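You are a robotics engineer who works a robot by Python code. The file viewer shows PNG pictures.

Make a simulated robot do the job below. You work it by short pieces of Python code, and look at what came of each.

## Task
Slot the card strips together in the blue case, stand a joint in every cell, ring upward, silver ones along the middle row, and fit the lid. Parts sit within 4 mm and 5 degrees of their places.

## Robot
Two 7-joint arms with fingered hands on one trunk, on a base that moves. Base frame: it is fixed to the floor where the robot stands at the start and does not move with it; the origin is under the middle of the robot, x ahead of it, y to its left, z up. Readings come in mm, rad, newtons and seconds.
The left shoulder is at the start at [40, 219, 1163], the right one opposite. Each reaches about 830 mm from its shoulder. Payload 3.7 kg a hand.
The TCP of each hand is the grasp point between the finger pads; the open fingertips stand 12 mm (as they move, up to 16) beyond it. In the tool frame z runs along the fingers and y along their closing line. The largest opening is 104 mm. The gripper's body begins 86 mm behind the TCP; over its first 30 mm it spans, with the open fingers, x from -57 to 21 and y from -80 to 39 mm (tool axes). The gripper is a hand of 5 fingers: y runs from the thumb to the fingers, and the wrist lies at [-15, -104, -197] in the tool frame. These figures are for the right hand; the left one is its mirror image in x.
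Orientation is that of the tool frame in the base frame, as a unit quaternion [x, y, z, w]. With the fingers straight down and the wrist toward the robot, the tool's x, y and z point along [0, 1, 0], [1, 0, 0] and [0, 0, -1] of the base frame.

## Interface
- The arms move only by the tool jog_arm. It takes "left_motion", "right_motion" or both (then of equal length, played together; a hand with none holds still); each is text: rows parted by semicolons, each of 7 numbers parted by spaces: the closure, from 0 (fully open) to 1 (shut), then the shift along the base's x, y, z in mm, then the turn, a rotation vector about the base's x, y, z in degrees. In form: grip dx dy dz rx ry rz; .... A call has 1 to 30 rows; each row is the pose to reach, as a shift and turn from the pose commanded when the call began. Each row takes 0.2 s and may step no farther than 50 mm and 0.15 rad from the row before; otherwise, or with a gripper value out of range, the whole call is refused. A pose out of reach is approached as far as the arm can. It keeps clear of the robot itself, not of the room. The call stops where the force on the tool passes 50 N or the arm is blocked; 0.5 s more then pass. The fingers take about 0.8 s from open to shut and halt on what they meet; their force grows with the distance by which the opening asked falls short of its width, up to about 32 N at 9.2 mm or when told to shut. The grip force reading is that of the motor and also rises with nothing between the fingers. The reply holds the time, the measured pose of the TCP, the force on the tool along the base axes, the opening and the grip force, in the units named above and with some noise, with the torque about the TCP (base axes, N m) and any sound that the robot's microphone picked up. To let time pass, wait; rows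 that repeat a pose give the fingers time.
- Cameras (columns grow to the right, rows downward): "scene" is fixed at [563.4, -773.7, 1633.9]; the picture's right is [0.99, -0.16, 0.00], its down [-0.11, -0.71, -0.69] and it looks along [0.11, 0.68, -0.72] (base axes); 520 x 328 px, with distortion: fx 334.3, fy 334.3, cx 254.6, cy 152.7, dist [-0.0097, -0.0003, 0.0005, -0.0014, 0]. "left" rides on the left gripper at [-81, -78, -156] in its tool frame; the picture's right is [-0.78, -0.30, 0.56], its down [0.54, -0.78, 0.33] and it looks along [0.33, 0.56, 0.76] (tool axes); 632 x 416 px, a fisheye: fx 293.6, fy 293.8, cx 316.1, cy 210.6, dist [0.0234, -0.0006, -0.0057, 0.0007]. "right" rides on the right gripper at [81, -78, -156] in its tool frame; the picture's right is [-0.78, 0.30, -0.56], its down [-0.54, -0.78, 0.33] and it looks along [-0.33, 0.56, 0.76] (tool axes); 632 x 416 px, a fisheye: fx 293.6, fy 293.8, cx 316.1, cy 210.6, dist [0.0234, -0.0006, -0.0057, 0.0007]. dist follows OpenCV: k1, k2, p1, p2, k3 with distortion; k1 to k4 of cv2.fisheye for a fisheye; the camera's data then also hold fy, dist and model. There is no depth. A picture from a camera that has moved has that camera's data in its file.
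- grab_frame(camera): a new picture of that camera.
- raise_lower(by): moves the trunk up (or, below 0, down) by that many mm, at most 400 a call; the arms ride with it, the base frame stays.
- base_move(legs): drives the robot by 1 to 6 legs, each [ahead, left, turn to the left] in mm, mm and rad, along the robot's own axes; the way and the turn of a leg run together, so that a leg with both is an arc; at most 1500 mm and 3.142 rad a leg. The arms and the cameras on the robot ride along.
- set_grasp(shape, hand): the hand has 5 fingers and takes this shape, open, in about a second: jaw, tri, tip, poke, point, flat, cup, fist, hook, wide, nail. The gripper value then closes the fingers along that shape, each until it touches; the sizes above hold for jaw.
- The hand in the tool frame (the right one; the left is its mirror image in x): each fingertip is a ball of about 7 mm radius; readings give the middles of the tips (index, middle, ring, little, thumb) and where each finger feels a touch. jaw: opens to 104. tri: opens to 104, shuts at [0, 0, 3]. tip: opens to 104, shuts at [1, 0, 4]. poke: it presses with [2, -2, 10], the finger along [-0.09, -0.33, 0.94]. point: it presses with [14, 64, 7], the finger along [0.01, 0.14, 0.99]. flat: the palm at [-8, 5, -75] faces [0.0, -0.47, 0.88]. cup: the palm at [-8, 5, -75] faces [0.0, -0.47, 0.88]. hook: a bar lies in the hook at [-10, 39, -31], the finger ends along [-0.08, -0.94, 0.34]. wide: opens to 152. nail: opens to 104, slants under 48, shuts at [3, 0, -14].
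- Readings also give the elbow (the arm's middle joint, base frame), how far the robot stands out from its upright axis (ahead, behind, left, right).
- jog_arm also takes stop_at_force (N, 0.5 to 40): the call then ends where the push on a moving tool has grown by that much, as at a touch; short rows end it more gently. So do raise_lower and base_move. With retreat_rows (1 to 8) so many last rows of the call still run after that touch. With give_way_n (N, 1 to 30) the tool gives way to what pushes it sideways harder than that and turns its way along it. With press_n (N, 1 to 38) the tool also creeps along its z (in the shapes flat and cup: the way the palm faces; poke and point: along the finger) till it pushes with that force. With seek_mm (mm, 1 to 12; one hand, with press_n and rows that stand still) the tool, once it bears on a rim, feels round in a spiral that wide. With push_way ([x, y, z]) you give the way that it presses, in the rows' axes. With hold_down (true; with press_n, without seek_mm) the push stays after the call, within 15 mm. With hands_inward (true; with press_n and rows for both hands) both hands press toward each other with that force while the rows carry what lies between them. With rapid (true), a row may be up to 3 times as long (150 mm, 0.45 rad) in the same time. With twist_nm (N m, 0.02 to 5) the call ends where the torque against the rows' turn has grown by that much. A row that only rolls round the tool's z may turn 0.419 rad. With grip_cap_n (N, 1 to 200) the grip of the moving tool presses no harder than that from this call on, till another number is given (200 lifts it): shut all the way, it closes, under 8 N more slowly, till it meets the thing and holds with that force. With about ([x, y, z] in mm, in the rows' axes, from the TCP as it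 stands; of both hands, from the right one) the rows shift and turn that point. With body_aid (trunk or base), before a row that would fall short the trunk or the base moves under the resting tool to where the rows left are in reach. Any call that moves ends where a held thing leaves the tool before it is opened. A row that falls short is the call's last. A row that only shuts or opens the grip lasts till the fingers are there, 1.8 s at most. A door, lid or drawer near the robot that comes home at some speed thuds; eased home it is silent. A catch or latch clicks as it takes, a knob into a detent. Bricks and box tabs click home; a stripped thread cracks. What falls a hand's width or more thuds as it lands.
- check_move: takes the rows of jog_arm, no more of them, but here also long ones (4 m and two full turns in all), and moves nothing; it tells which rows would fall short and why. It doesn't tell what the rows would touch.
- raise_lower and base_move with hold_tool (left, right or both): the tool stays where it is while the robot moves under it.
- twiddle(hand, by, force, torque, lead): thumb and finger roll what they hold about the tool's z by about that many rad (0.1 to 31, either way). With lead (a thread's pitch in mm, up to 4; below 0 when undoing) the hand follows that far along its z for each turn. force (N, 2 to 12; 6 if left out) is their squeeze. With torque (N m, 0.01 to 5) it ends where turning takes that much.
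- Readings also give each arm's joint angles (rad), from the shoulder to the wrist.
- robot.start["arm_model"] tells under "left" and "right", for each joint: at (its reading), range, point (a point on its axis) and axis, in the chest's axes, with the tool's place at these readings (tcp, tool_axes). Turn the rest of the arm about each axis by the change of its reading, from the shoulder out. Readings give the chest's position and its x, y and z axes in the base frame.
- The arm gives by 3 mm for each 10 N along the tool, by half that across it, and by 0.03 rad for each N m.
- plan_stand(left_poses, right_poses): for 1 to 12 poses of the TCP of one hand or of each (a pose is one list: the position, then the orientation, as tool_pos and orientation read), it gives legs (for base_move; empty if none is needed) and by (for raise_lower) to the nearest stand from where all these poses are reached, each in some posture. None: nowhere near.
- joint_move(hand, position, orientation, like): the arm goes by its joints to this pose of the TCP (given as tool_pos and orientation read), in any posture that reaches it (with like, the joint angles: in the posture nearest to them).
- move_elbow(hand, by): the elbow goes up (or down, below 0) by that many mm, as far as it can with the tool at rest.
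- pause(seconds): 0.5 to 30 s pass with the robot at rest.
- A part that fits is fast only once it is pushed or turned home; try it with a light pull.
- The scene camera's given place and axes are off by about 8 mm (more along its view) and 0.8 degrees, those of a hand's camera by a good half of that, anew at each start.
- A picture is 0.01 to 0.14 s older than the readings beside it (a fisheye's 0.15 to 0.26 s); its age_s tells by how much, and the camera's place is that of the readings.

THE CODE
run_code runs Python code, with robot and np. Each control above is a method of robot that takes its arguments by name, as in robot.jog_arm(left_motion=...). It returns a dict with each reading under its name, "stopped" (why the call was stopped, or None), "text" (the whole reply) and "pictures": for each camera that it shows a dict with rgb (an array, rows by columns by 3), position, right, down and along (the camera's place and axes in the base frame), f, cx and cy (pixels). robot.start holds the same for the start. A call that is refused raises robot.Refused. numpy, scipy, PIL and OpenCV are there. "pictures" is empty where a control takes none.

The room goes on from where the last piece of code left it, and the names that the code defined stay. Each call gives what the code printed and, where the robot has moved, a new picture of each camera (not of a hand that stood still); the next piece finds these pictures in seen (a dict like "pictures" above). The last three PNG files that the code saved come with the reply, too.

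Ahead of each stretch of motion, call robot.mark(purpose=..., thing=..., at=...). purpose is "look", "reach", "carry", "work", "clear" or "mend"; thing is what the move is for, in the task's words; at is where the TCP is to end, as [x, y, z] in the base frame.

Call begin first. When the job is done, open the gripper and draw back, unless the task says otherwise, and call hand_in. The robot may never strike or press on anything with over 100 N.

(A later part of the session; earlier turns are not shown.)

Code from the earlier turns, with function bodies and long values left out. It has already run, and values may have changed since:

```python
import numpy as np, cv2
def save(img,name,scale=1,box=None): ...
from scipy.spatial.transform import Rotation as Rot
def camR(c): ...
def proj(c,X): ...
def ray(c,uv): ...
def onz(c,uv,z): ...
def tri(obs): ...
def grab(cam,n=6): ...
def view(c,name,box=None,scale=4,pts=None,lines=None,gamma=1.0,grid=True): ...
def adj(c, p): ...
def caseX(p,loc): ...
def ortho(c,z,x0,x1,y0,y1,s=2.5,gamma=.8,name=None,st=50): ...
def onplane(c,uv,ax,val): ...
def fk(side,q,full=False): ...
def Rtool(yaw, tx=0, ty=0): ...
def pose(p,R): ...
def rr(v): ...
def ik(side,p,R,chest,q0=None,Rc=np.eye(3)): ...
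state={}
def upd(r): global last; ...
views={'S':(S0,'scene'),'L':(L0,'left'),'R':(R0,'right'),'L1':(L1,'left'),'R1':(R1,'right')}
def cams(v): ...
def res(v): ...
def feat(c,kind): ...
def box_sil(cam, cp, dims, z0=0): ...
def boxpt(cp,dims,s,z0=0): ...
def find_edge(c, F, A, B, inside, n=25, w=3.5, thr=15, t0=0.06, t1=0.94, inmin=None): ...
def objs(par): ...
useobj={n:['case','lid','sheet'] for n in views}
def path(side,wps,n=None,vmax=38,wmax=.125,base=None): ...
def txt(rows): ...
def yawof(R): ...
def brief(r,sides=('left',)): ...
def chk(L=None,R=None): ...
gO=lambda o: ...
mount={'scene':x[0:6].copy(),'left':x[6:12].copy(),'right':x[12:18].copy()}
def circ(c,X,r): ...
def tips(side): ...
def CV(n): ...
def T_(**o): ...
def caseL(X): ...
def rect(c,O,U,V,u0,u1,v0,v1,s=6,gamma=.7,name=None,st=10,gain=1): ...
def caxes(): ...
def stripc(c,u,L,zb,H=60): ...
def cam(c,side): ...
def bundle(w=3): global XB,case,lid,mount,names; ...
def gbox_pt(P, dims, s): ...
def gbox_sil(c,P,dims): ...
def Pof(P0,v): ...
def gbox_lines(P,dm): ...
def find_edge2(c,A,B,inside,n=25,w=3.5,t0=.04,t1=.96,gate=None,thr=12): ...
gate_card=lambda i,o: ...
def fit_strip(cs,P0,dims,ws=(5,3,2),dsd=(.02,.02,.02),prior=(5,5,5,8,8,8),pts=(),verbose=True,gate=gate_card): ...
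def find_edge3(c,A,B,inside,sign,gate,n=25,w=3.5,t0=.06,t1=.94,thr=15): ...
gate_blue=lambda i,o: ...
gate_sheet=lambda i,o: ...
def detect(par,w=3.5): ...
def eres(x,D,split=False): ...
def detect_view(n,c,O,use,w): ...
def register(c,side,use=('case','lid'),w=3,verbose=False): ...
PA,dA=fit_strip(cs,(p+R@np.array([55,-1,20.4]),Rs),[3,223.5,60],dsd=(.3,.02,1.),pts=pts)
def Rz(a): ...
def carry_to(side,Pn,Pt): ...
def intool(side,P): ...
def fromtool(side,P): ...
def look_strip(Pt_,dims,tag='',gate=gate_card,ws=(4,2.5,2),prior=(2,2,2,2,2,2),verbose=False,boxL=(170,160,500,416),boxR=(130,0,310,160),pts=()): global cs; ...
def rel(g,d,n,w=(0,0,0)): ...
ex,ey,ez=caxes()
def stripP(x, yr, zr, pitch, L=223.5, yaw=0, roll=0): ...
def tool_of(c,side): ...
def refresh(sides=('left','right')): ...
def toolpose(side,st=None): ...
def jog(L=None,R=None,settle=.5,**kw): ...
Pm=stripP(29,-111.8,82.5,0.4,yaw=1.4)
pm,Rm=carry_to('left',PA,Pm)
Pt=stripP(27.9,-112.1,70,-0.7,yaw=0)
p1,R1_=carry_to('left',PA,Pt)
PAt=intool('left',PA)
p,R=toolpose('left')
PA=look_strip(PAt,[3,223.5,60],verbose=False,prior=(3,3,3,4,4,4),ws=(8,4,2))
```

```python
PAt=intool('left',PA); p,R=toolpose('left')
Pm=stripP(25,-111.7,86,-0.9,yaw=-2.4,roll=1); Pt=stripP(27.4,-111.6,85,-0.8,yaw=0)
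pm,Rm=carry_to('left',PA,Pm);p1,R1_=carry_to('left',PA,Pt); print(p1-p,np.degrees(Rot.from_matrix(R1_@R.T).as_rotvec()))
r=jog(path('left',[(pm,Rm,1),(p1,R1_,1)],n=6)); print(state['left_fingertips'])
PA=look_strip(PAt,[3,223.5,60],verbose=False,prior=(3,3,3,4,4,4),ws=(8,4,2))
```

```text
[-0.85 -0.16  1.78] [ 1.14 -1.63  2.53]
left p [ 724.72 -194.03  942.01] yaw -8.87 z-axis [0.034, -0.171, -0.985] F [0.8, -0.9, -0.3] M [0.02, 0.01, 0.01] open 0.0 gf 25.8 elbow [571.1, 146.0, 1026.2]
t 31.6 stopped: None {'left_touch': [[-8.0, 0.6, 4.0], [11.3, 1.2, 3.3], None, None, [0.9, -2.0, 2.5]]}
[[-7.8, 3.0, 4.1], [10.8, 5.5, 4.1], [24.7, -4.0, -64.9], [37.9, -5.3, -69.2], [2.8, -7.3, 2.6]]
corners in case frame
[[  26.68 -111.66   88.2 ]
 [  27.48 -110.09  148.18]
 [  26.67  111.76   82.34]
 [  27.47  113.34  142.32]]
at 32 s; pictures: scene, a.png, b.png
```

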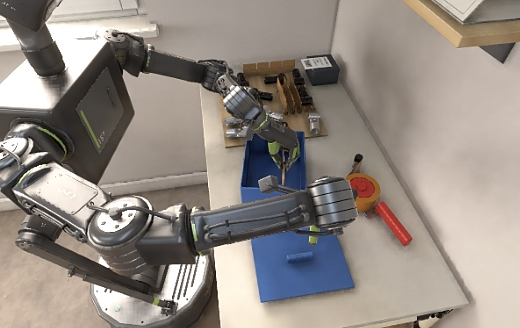

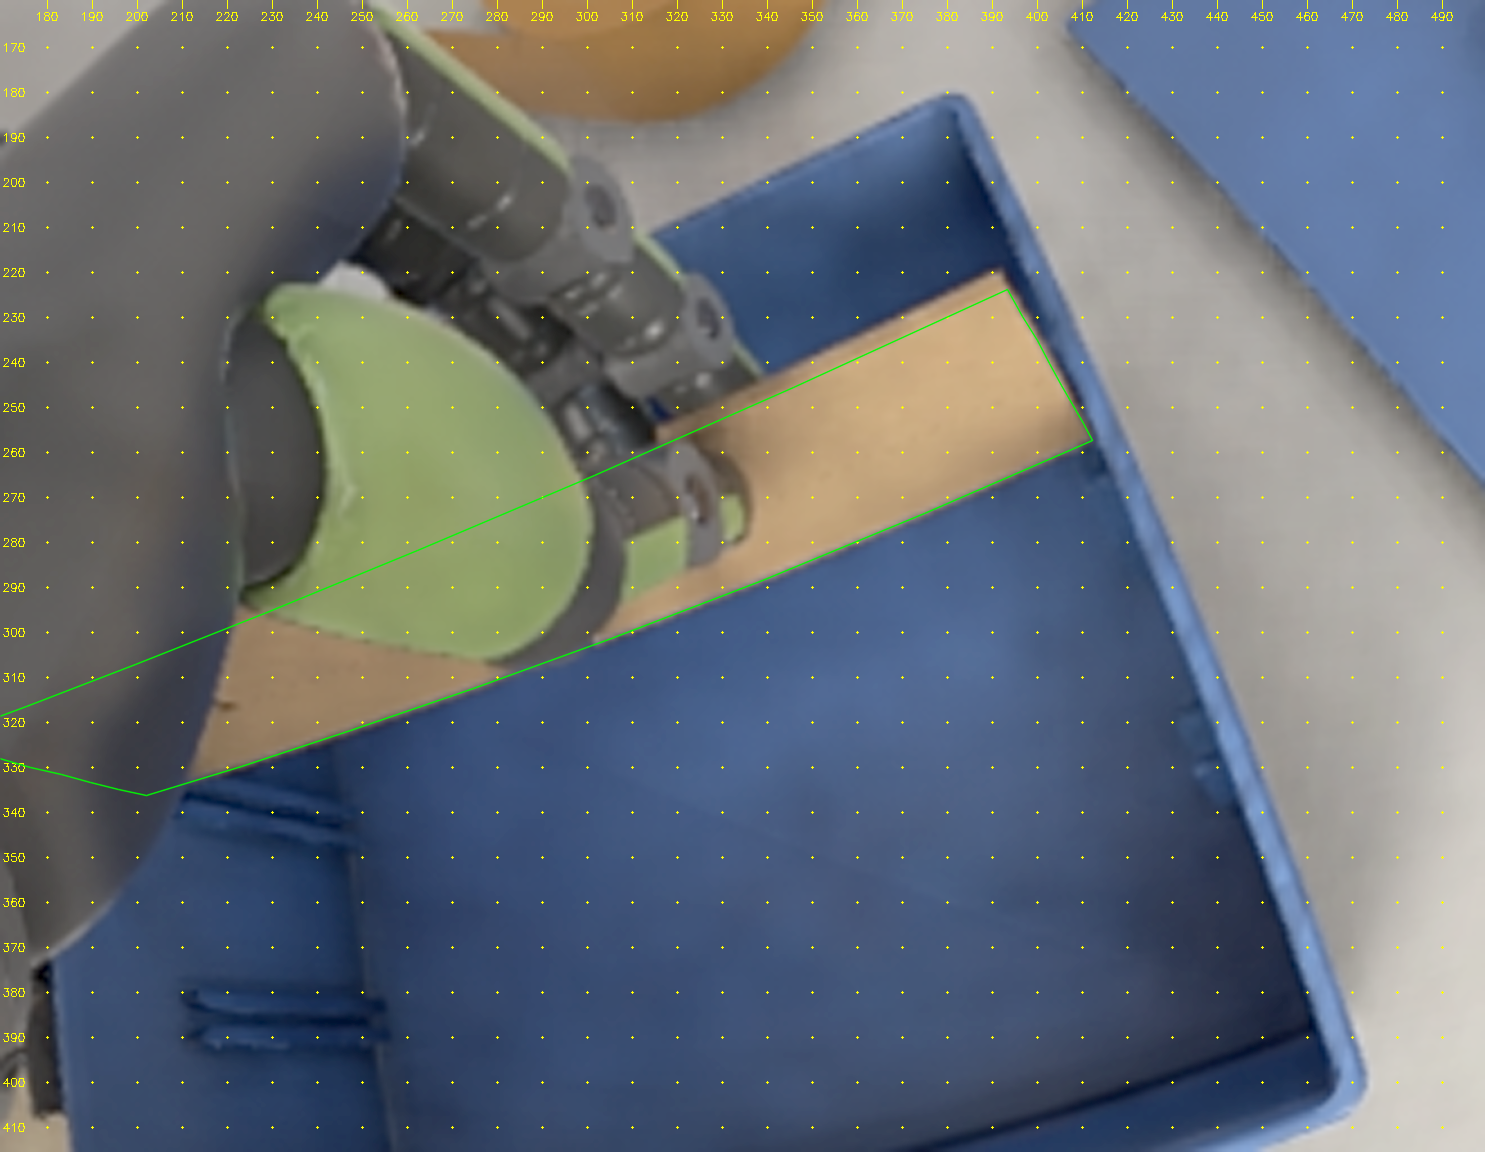

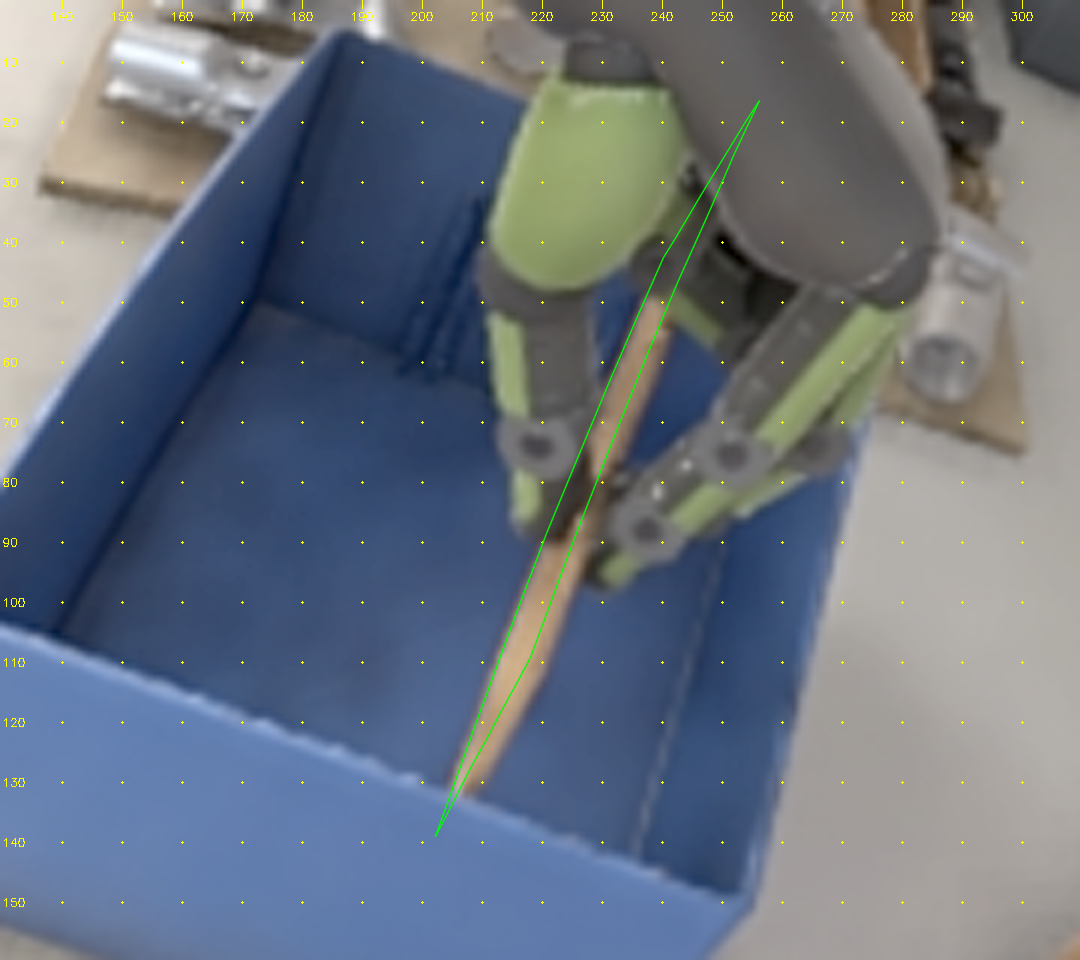

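```python
PAt=intool('left',PA); p,R=toolpose('left')
robot.mark(purpose='carry',thing='long card strip',at=[725,-194,860])
r=jog(rel(1,ex*.5-ey*.2+[0,0,-9],6)); print(state['left_fingertips'])
PA=look_strip(PAt,[3,223.5,60],verbose=False,prior=(3,3,3,4,4,4),ws=(8,4,2))
```

```text
left p [ 726.42 -195.43  933.25] yaw -8.93 z-axis [0.034, -0.171, -0.985] F [0.4, 0.1, 1.0] M [0.02, 0.0, 0.01] open 0.0 gf 25.9 elbow [568.2, 144.2, 1020.2]
t 33.1 stopped: None {'left_touch': [[-6.9, 0.1, 4.2], [8.6, 0.8, 2.4], None, None, [1.0, -1.6, 2.1]]}
[[-7.8, 3.0, 4.1], [9.0, 6.6, 4.3], [24.7, -4.0, -64.9], [37.9, -5.3, -69.2], [1.2, -6.9, 3.6]]
corners in case frame
[[  25.95 -111.42   80.55]
 [  26.49 -111.17  140.55]
 [  29.43  112.06   79.61]
 [  29.97  112.3   139.61]]
at 33 s; pictures: scene, left, a.png, b.png
```

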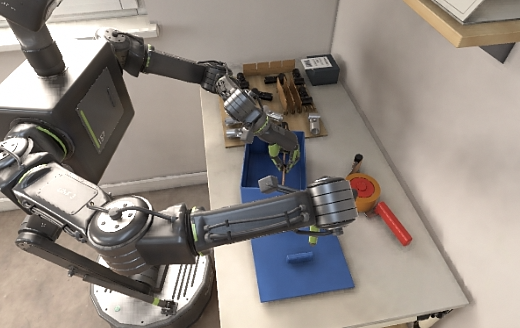

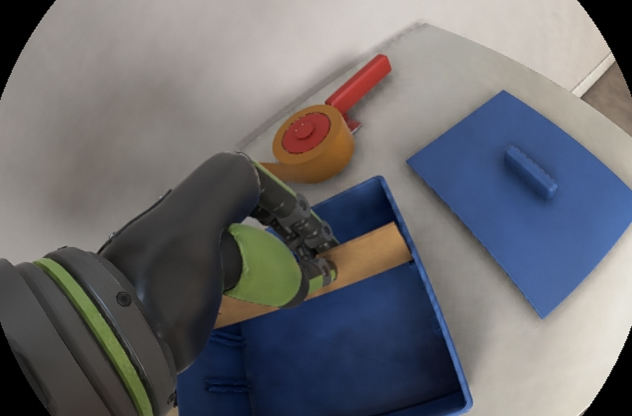

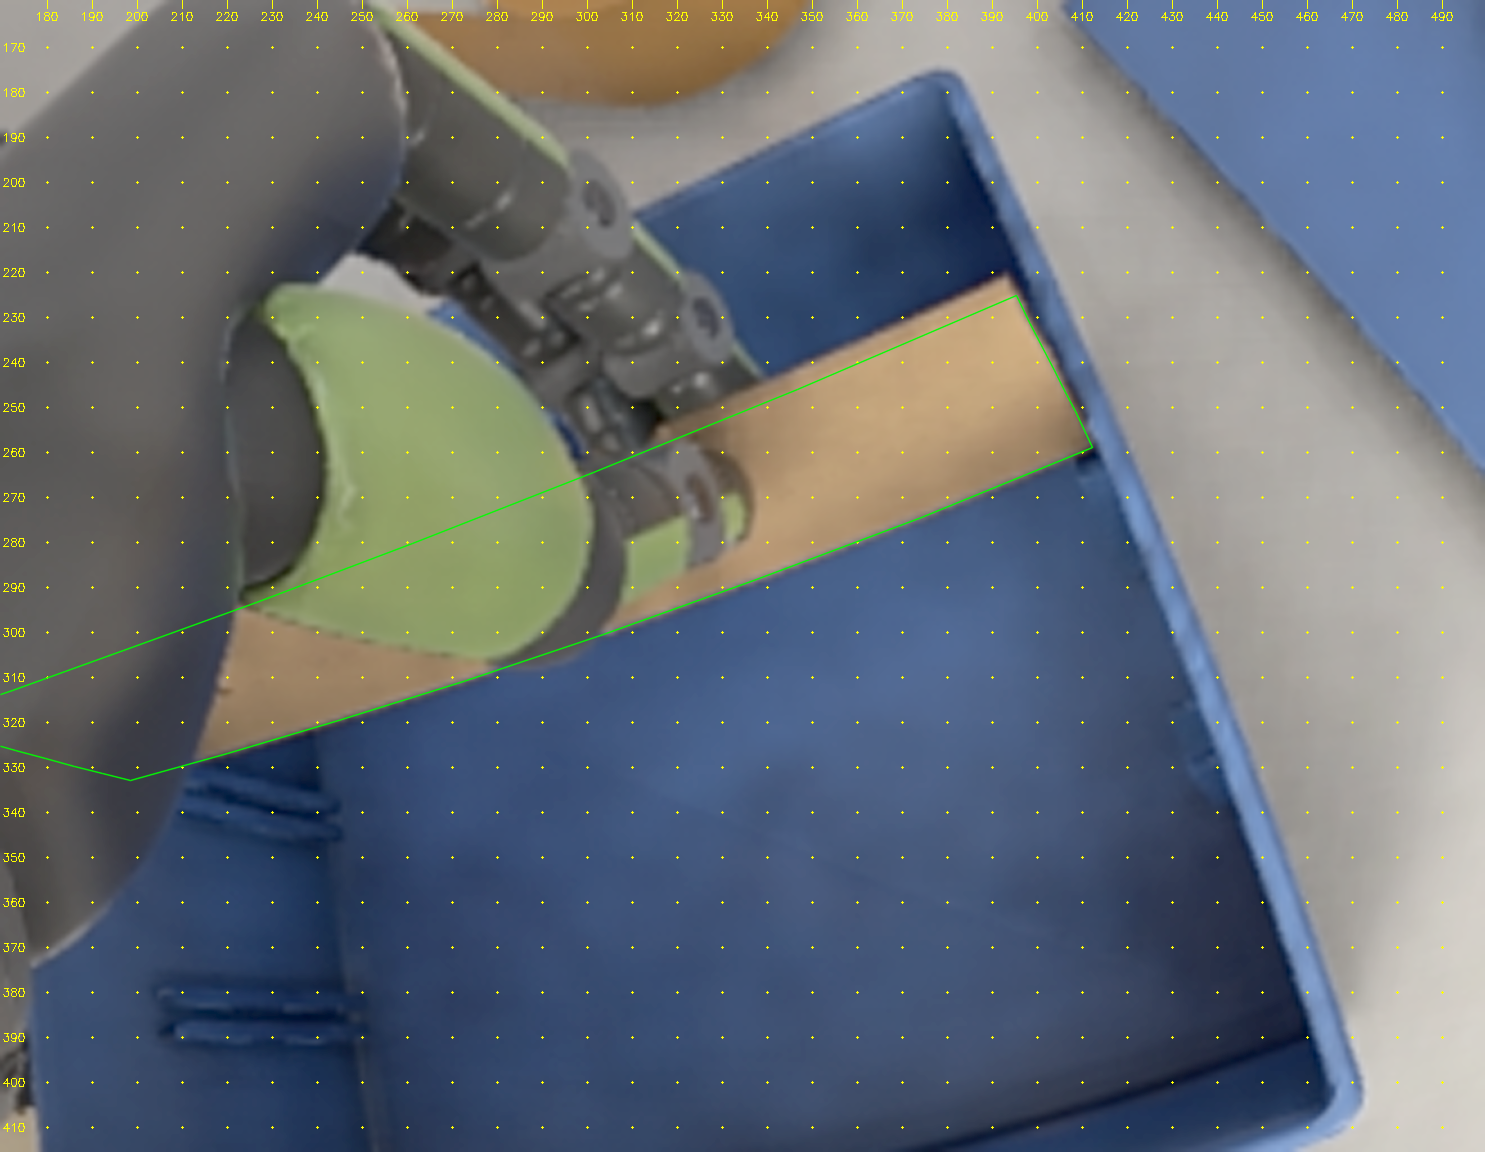

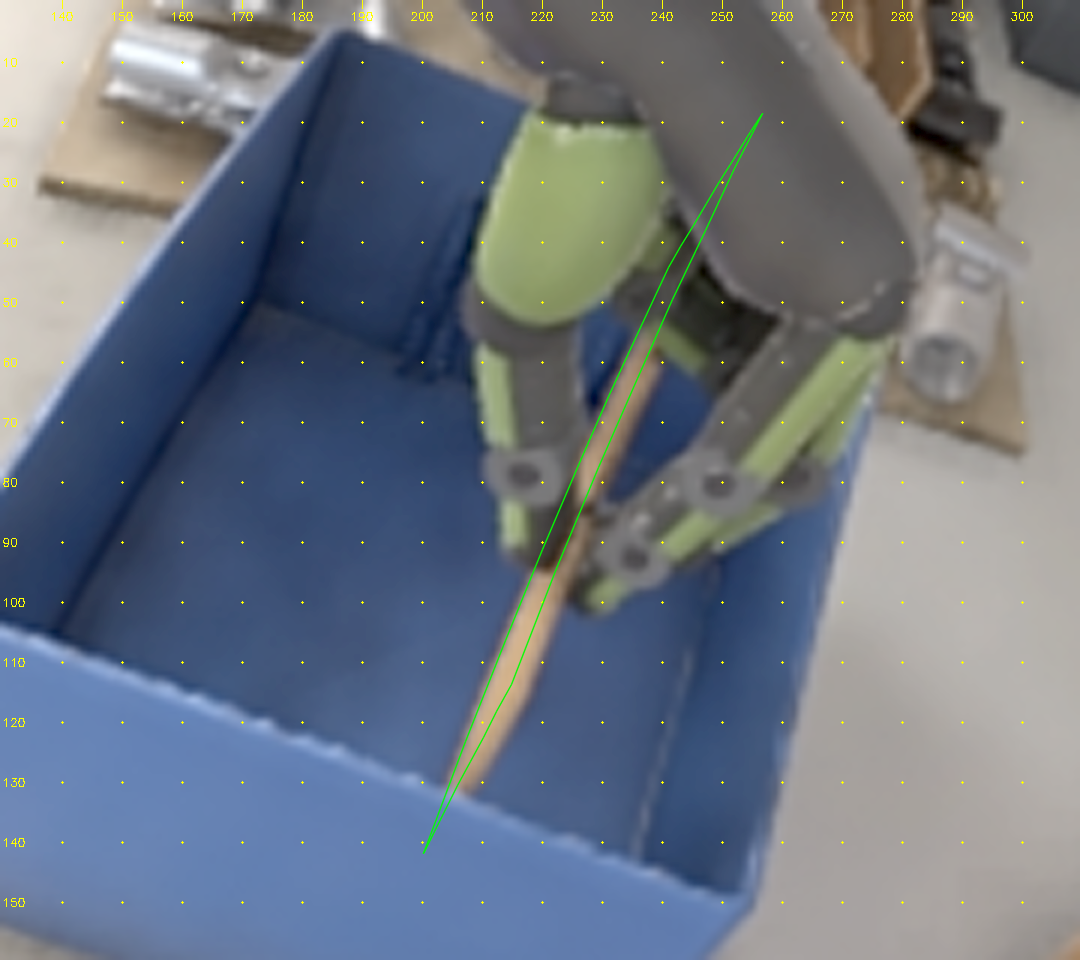

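```python
PAt=intool('left',PA); p,R=toolpose('left')
Pm=stripP(27.3,-111.8,80.5,-0.3,yaw=0.1); Pt=stripP(27.4,-111.8,73.5,-0.5,yaw=0.1)
pm,Rm=carry_to('left',PA,Pm);p1,R1_=carry_to('left',PA,Pt); print(p1-p,np.degrees(Rot.from_matrix(R1_@R.T).as_rotvec()))
w=np.degrees(Rot.from_matrix(Rm@R.T).as_rotvec()); w1=np.degrees(Rot.from_matrix(R1_@R.T).as_rotvec())
rows=[(1,(pm-p)*k,w*k) for k in (.5,1)]+[(1,pm-p+(p1-pm)*k,w+(w1-w)*k) for k in (.1,.4,.7,1)]
r=jog(rows); print(state['left_fingertips'])
PA=look_strip(PAt,[3,223.5,60],verbose=False,prior=(3,3,3,4,4,4),ws=(8,4,2))
```

```text
[ 0.06 -0.13 -7.27] [-0.37 -0.44  0.99]
left p [ 726.74 -194.57  927.06] yaw -7.45 z-axis [0.047, -0.183, -0.982] F [0.7, 0.8, 0.5] M [0.03, -0.01, 0.0] open 0.0 gf 26.0 elbow [564.8, 147.0, 1016.5]
t 34.6 stopped: None {'left_touch': [[-6.8, -0.1, 4.2], [9.1, 1.3, 3.7], None, None, [1.1, -1.8, 2.6]]}
[[-7.8, 3.0, 4.1], [9.0, 6.6, 4.3], [24.7, -4.0, -64.9], [37.9, -5.3, -69.2], [1.2, -6.9, 3.6]]
corners in case frame
[[  28.36 -111.94   73.91]
 [  28.59 -111.16  133.9 ]
 [  26.59  111.53   70.99]
 [  26.81  112.32  130.98]]
at 35 s; pictures: scene, left, a.png, b.png
```

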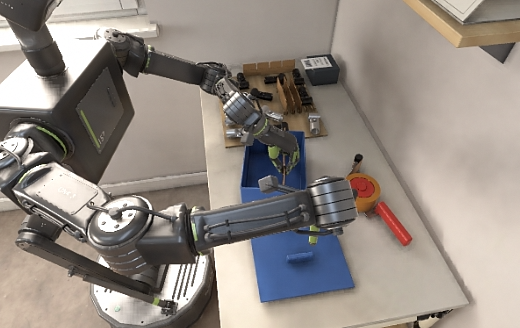

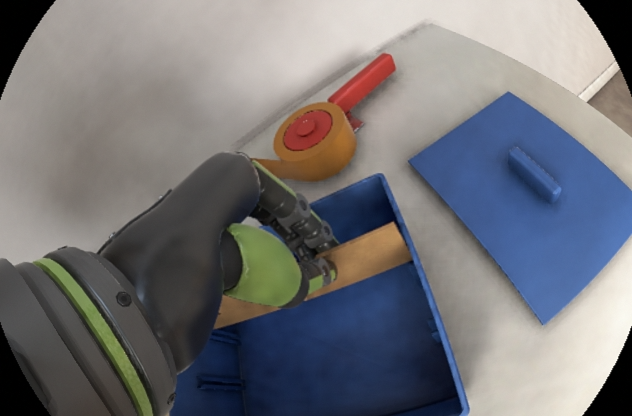

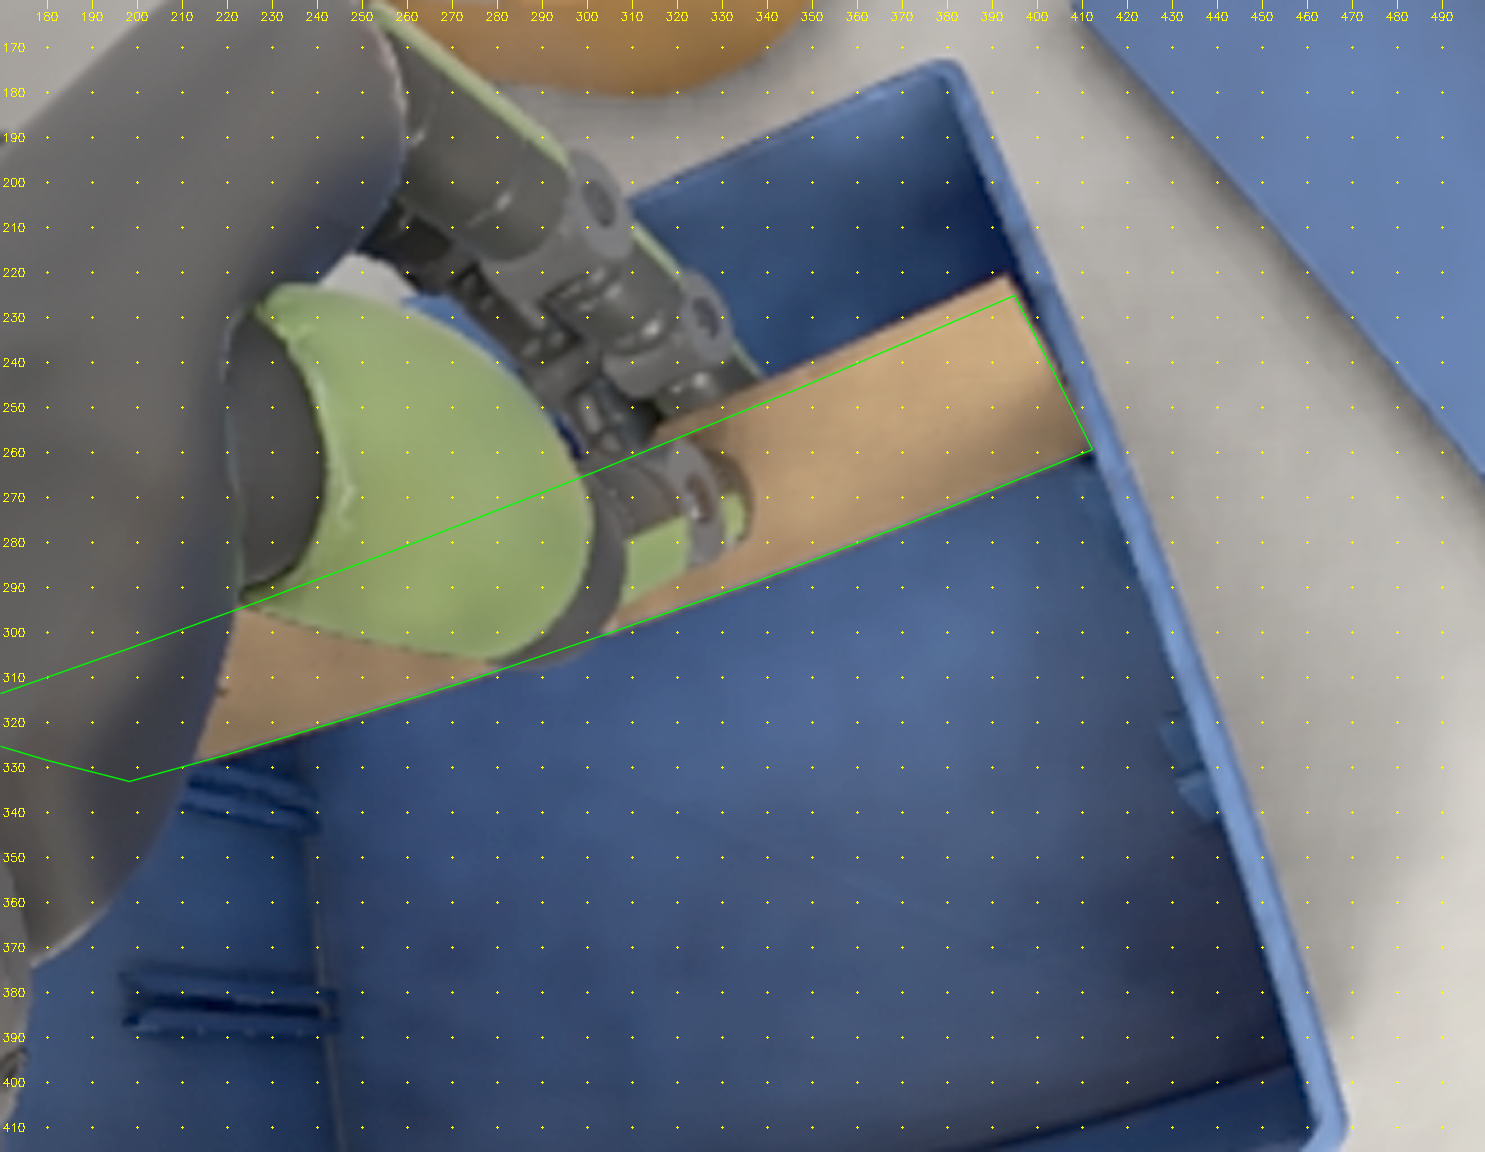

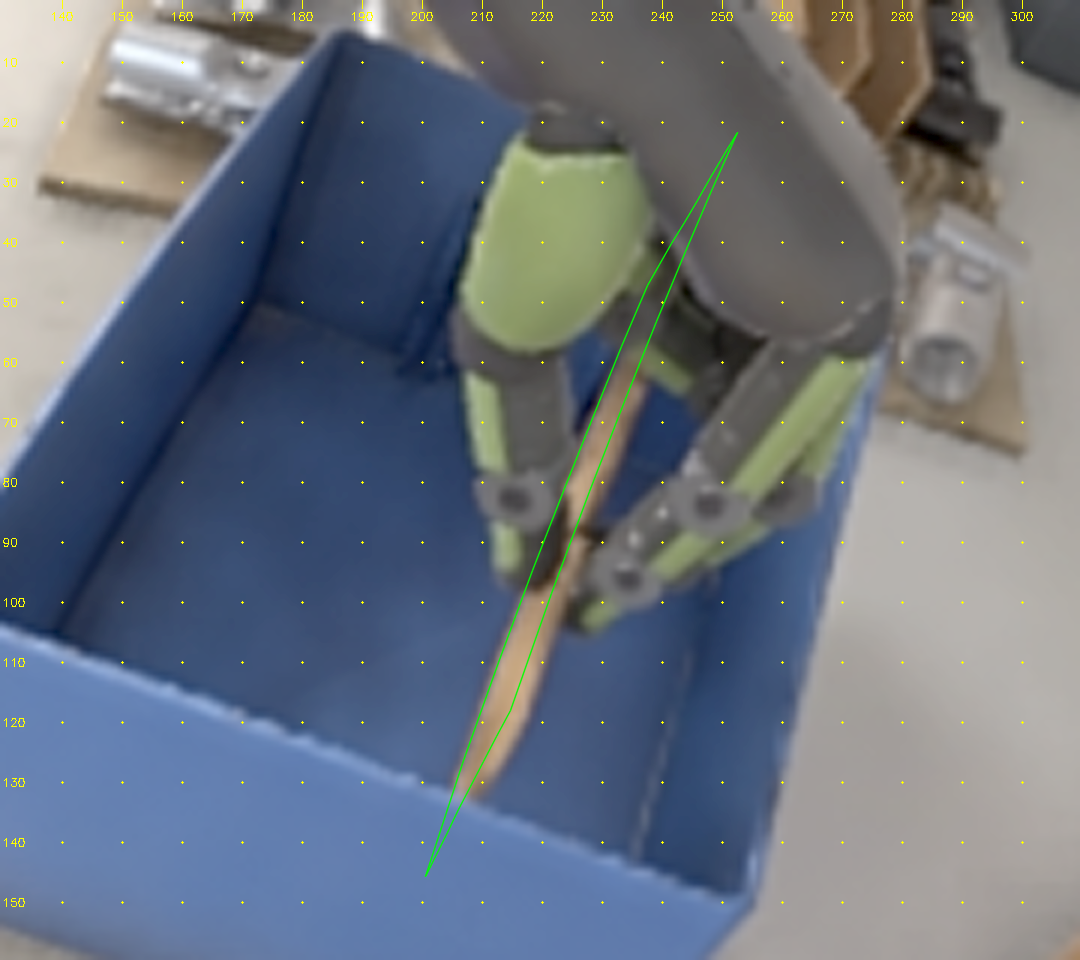

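```python
PAt=intool('left',PA); p,R=toolpose('left')
Pt=stripP(27.6,-111.8,40,-0.1,yaw=0.2)
p1,R1_=carry_to('left',PA,Pt); print(p1-p,np.degrees(Rot.from_matrix(R1_@R.T).as_rotvec()))
r=jog(rel(1,p1-p,8,np.degrees(Rot.from_matrix(R1_@R.T).as_rotvec())),stop_at_force=7)
PA=look_strip(PAt,[3,223.5,60],verbose=False,prior=(3,3,3,4,4,4),ws=(8,4,2))
```

```text
[ -0.79  -0.25 -33.28] [ 0.58 -0.36 -0.25]
left p [ 724.62 -193.67  891.56] yaw -7.64 z-axis [0.053, -0.173, -0.983] F [-0.5, 0.3, 0.8] M [0.04, 0.02, 0.03] open 0.0 gf 26.3 elbow [559.9, 145.7, 1003.6]
t 36.7 stopped: None {'left_touch': [[-6.9, 0.1, 3.9], [9.5, 1.2, 2.8], None, None, [1.3, -2.1, 2.7]]}
corners in case frame
[[  27.39 -106.83   39.28]
 [  26.92 -105.77   99.27]
 [  27.2   116.63   35.33]
 [  26.73  117.69   95.32]]
at 37 s; pictures: scene, left, a.png, b.png
```

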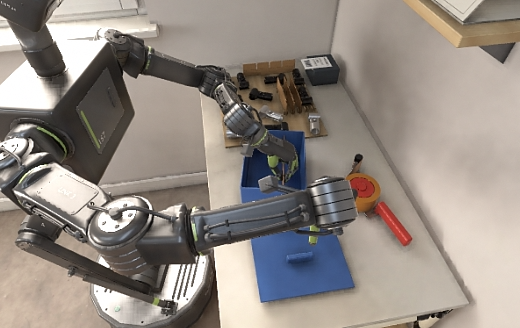

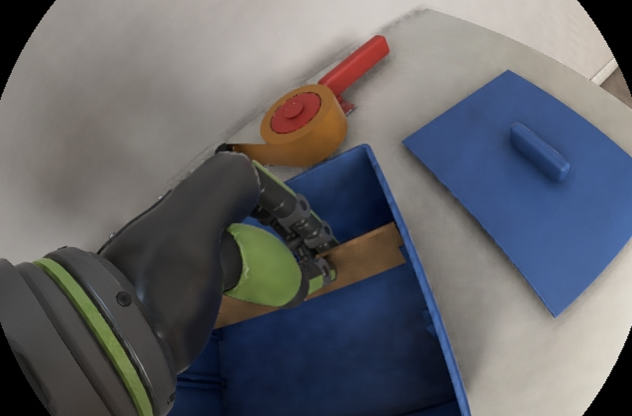

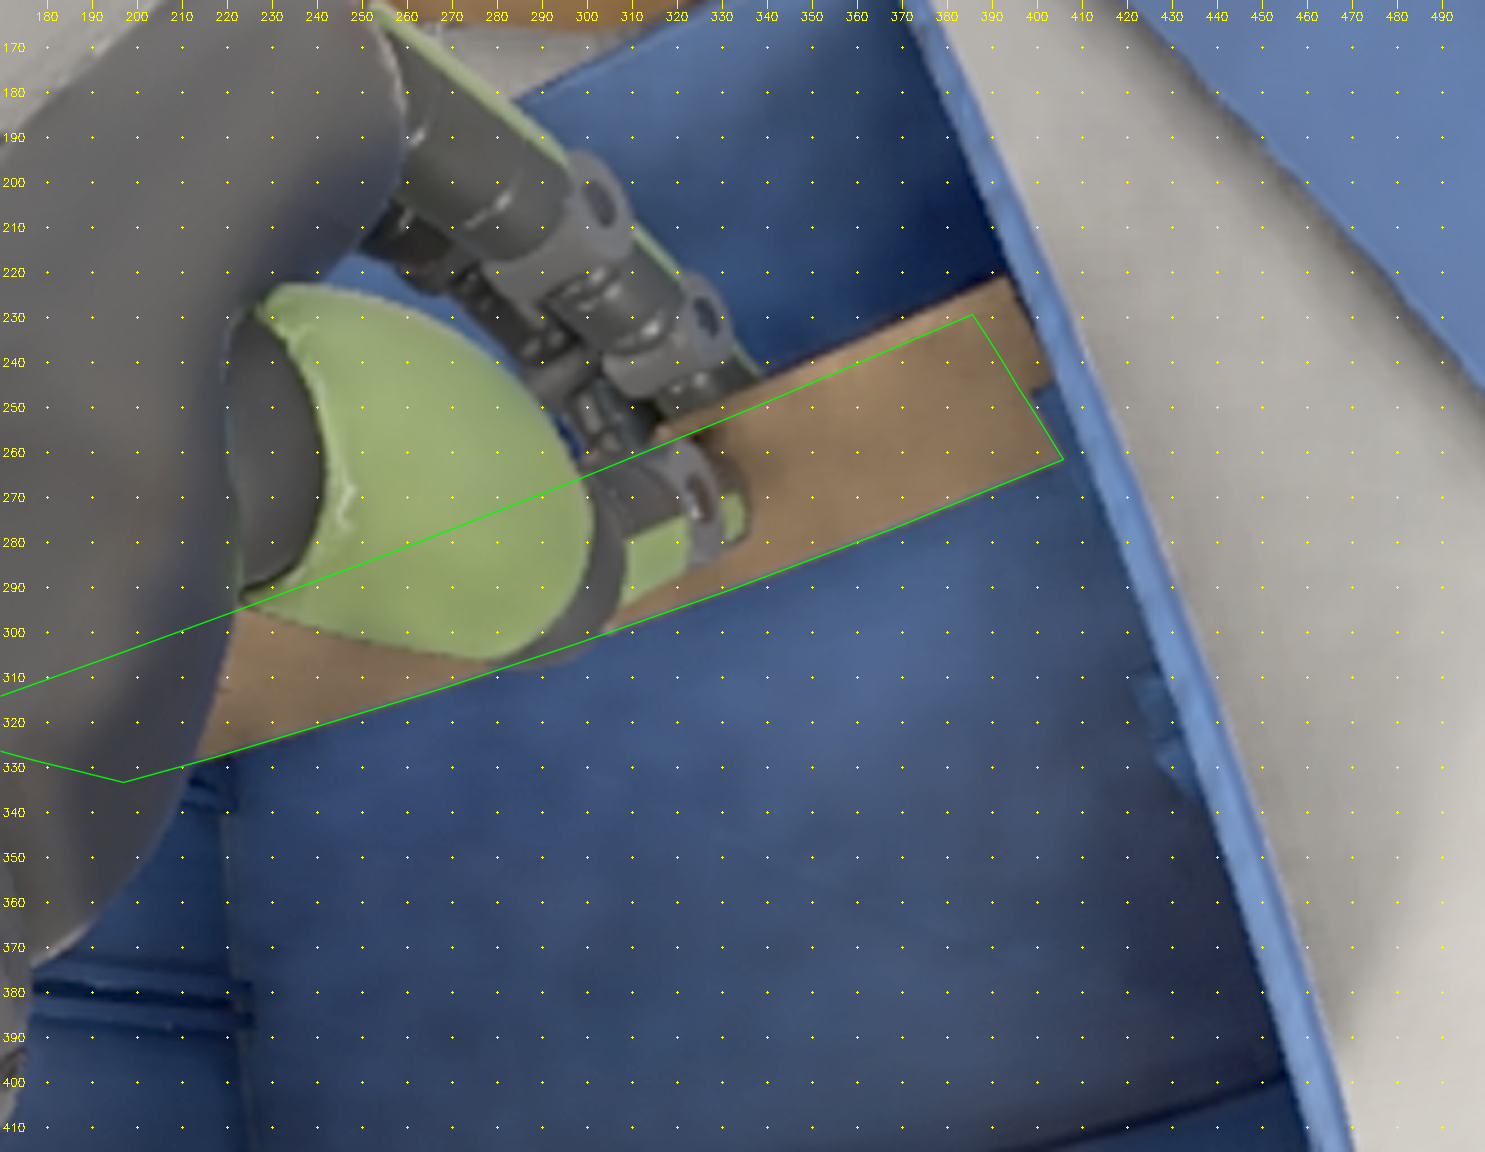

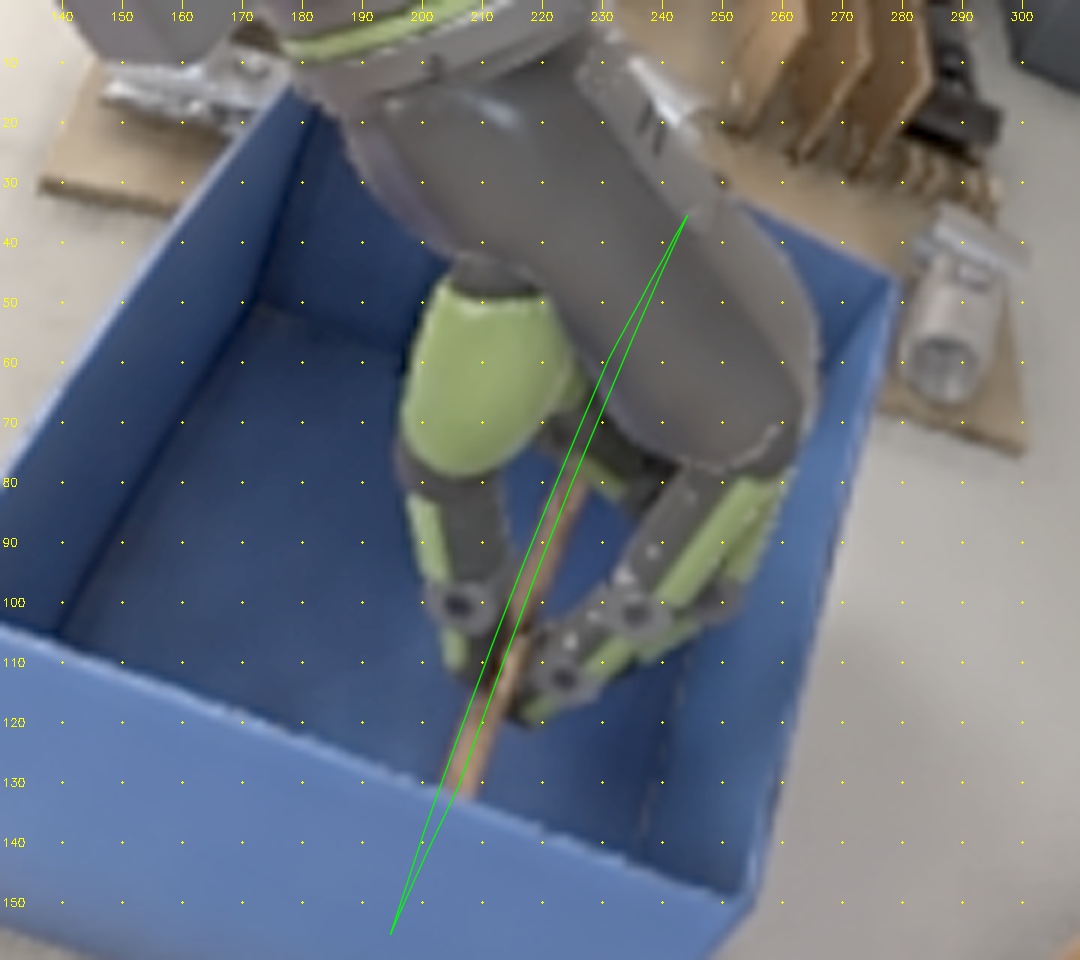

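```python
r=jog(rel(1,[0,0,-40],10),stop_at_force=6)
P_=fromtool('left',PAt); print(caseL([gbox_pt(P_,dA,(.5,a,b)) for a in (0,1) for b in (0,1)]))
PA=look_strip(PAt,[3,223.5,60],verbose=False,prior=(3,.3,3,4,4,4),ws=(4,2))
```

```text
left p [ 724.98 -195.47  858.85] yaw -7.63 z-axis [0.053, -0.172, -0.984] F [0.8, -0.7, 1.5] M [0.0, 0.0, -0.03] open 0.0 gf 25.8 elbow [547.6, 150.2, 991.0]
t 39.4 stopped: stopped in row 10 (left hand): the force on the tool changed by as much as was asked; the commanded pose now lies on the row's line, as far along as the tool got {'left_touch': [[-8.5, 0.0, 4.2], [10.2, 0.6, 3.3], None, None, [0.0, -2.6, 3.7]]}
[[  26.92 -112.6     5.  ]
 [  26.92 -112.56   65.02]
 [  25.64  110.9     4.87]
 [  25.64  110.93   64.89]]
corners in case frame
[[  27.62 -112.03    4.08]
 [  27.44 -112.79   64.07]
 [  26.51  111.45    6.92]
 [  26.32  110.69   66.92]]
at 39 s; pictures: scene, left, a.png, b.png
```

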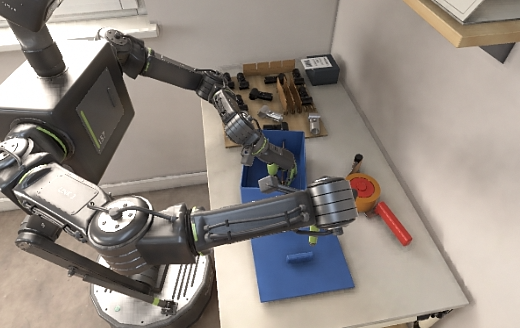

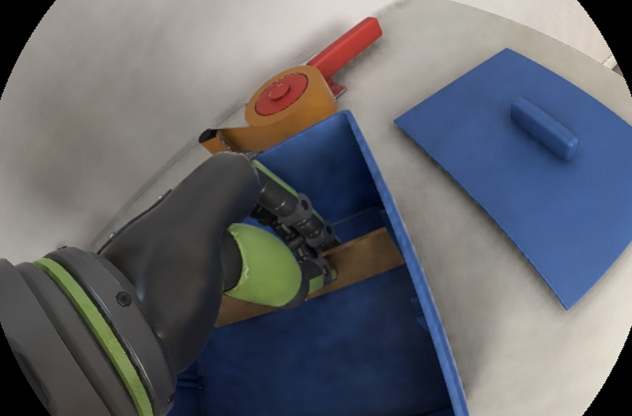

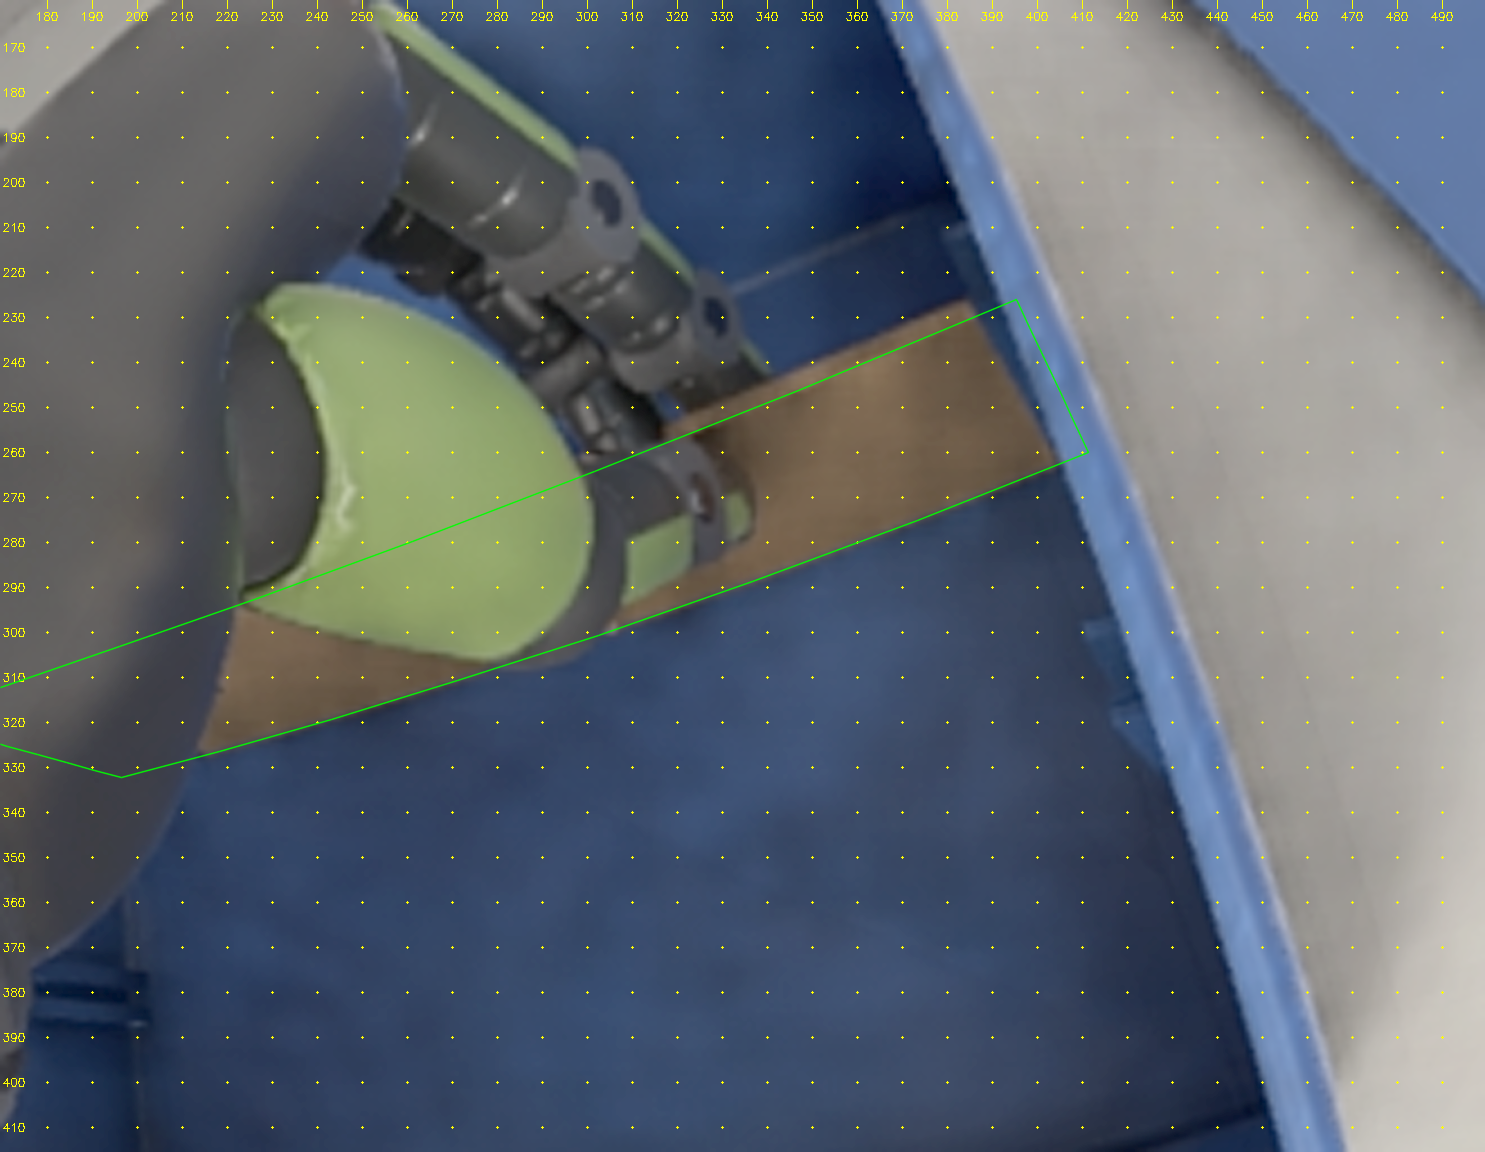

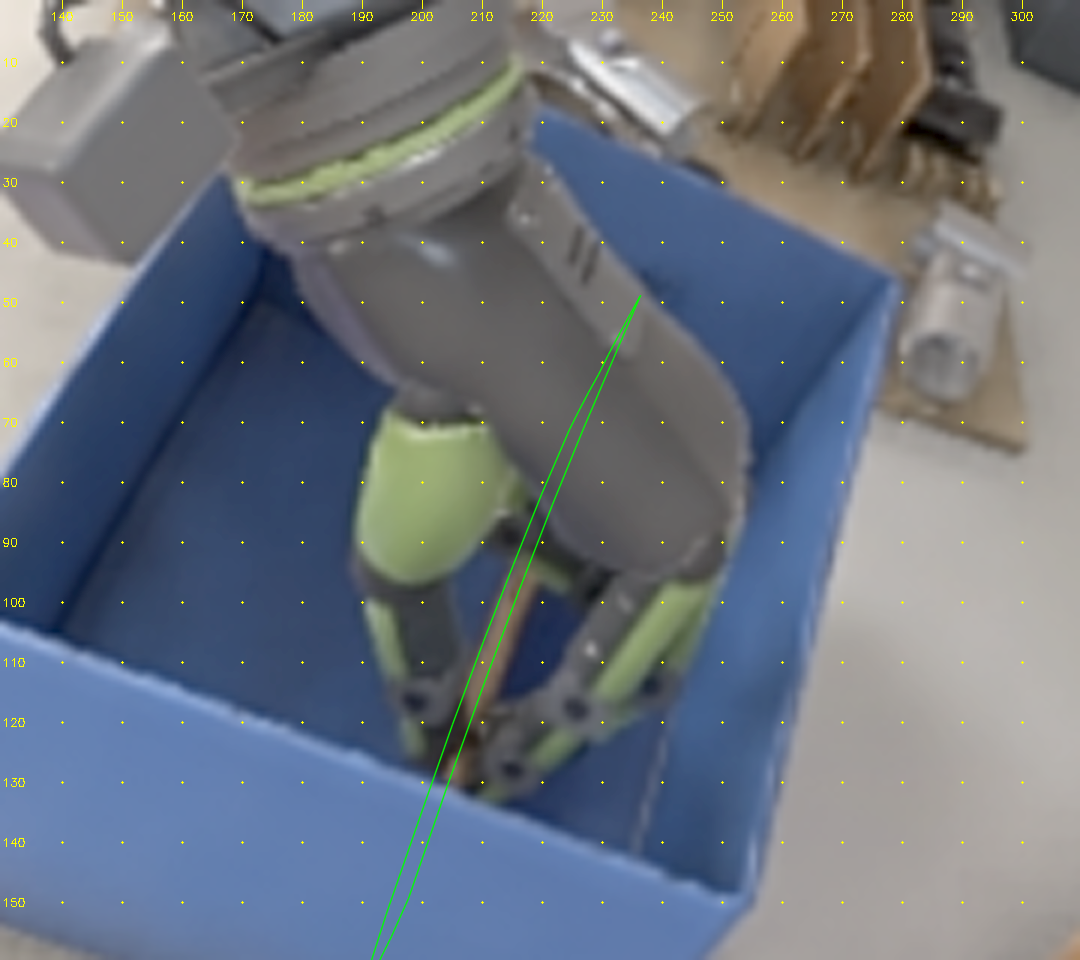

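```python
p,R=toolpose('left')
robot.mark(purpose='clear',thing='long card strip',at=[725,-190,950])
rows=[(gO(14),np.zeros(3),np.zeros(3)),(gO(14),np.array([0,0,12.]),np.zeros(3)),(gO(15),np.array([0,0,45.]),np.zeros(3)),(gO(16),np.array([0,4,85.]),np.zeros(3))]
r=jog(rows,settle=0)
L5=grab('left',8)
robot.mark(purpose='reach',thing='long card strip',at=[783,444,861])
rows=path('left',[([730,-130,985],Rtool(0,0,0),gO(20)),([775,330,985],Rtool(75),gO(24)),([783,443,925],Rtool(90),gO(24))],vmax=44,wmax=.13)
print(len(rows)); chk(rows)
```

```text
left p [ 724.59 -191.17  942.7 ] yaw -7.51 z-axis [0.056, -0.172, -0.983] F [-0.5, -0.5, -0.8] M [-0.01, 0.03, 0.01] open 15.8 gf 0.1 elbow [568.7, 143.5, 1025.1]
t 41.3 stopped: None {}
17
every row is in reach
left fingertips at the last pose, as now bent (base frame): [[792.0, 457.0, 922.0], [774.0, 458.0, 922.0], [758.0, 436.0, 981.0], [746.0, 435.0, 988.0], [783.0, 427.0, 923.0]]
at 41 s; pictures: scene, left
```

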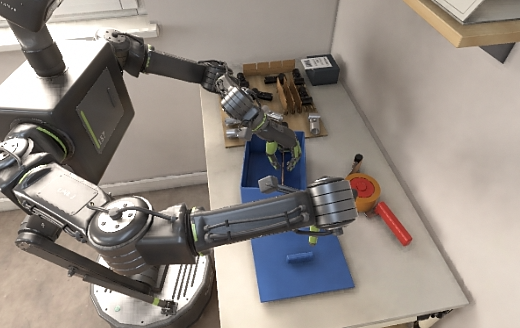

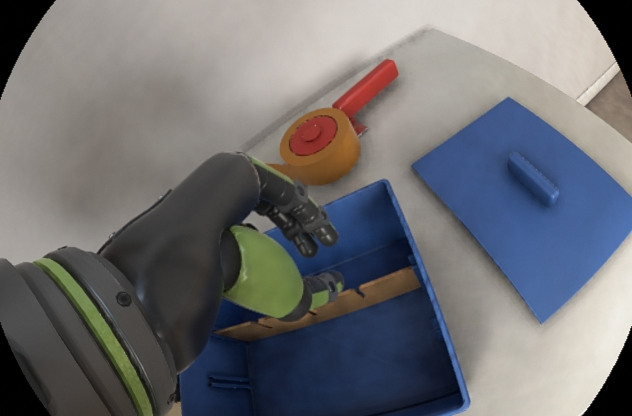

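```python
r=jog(rows)
L6=grab('left',12); views['L6']=(L6,'left'); useobj['L6']=[]
view(CV('L6'),'a.png',(150,130,632,416),3.3,gamma=.7)
view(adj(L5,mount['left']),'b.png',(200,230,440,360),6,gamma=.6);
```

```text
left p [783.75 444.82 924.19] yaw 89.39 z-axis [-0.006, 0.003, -1.0] F [-0.2, 0.2, -0.5] M [0.02, -0.04, -0.02] open 23.8 gf 0.0 elbow [474.6, 375.8, 1128.3]
t 45.8 stopped: None {}
at 46 s; pictures: scene, left, a.png, b.png
```

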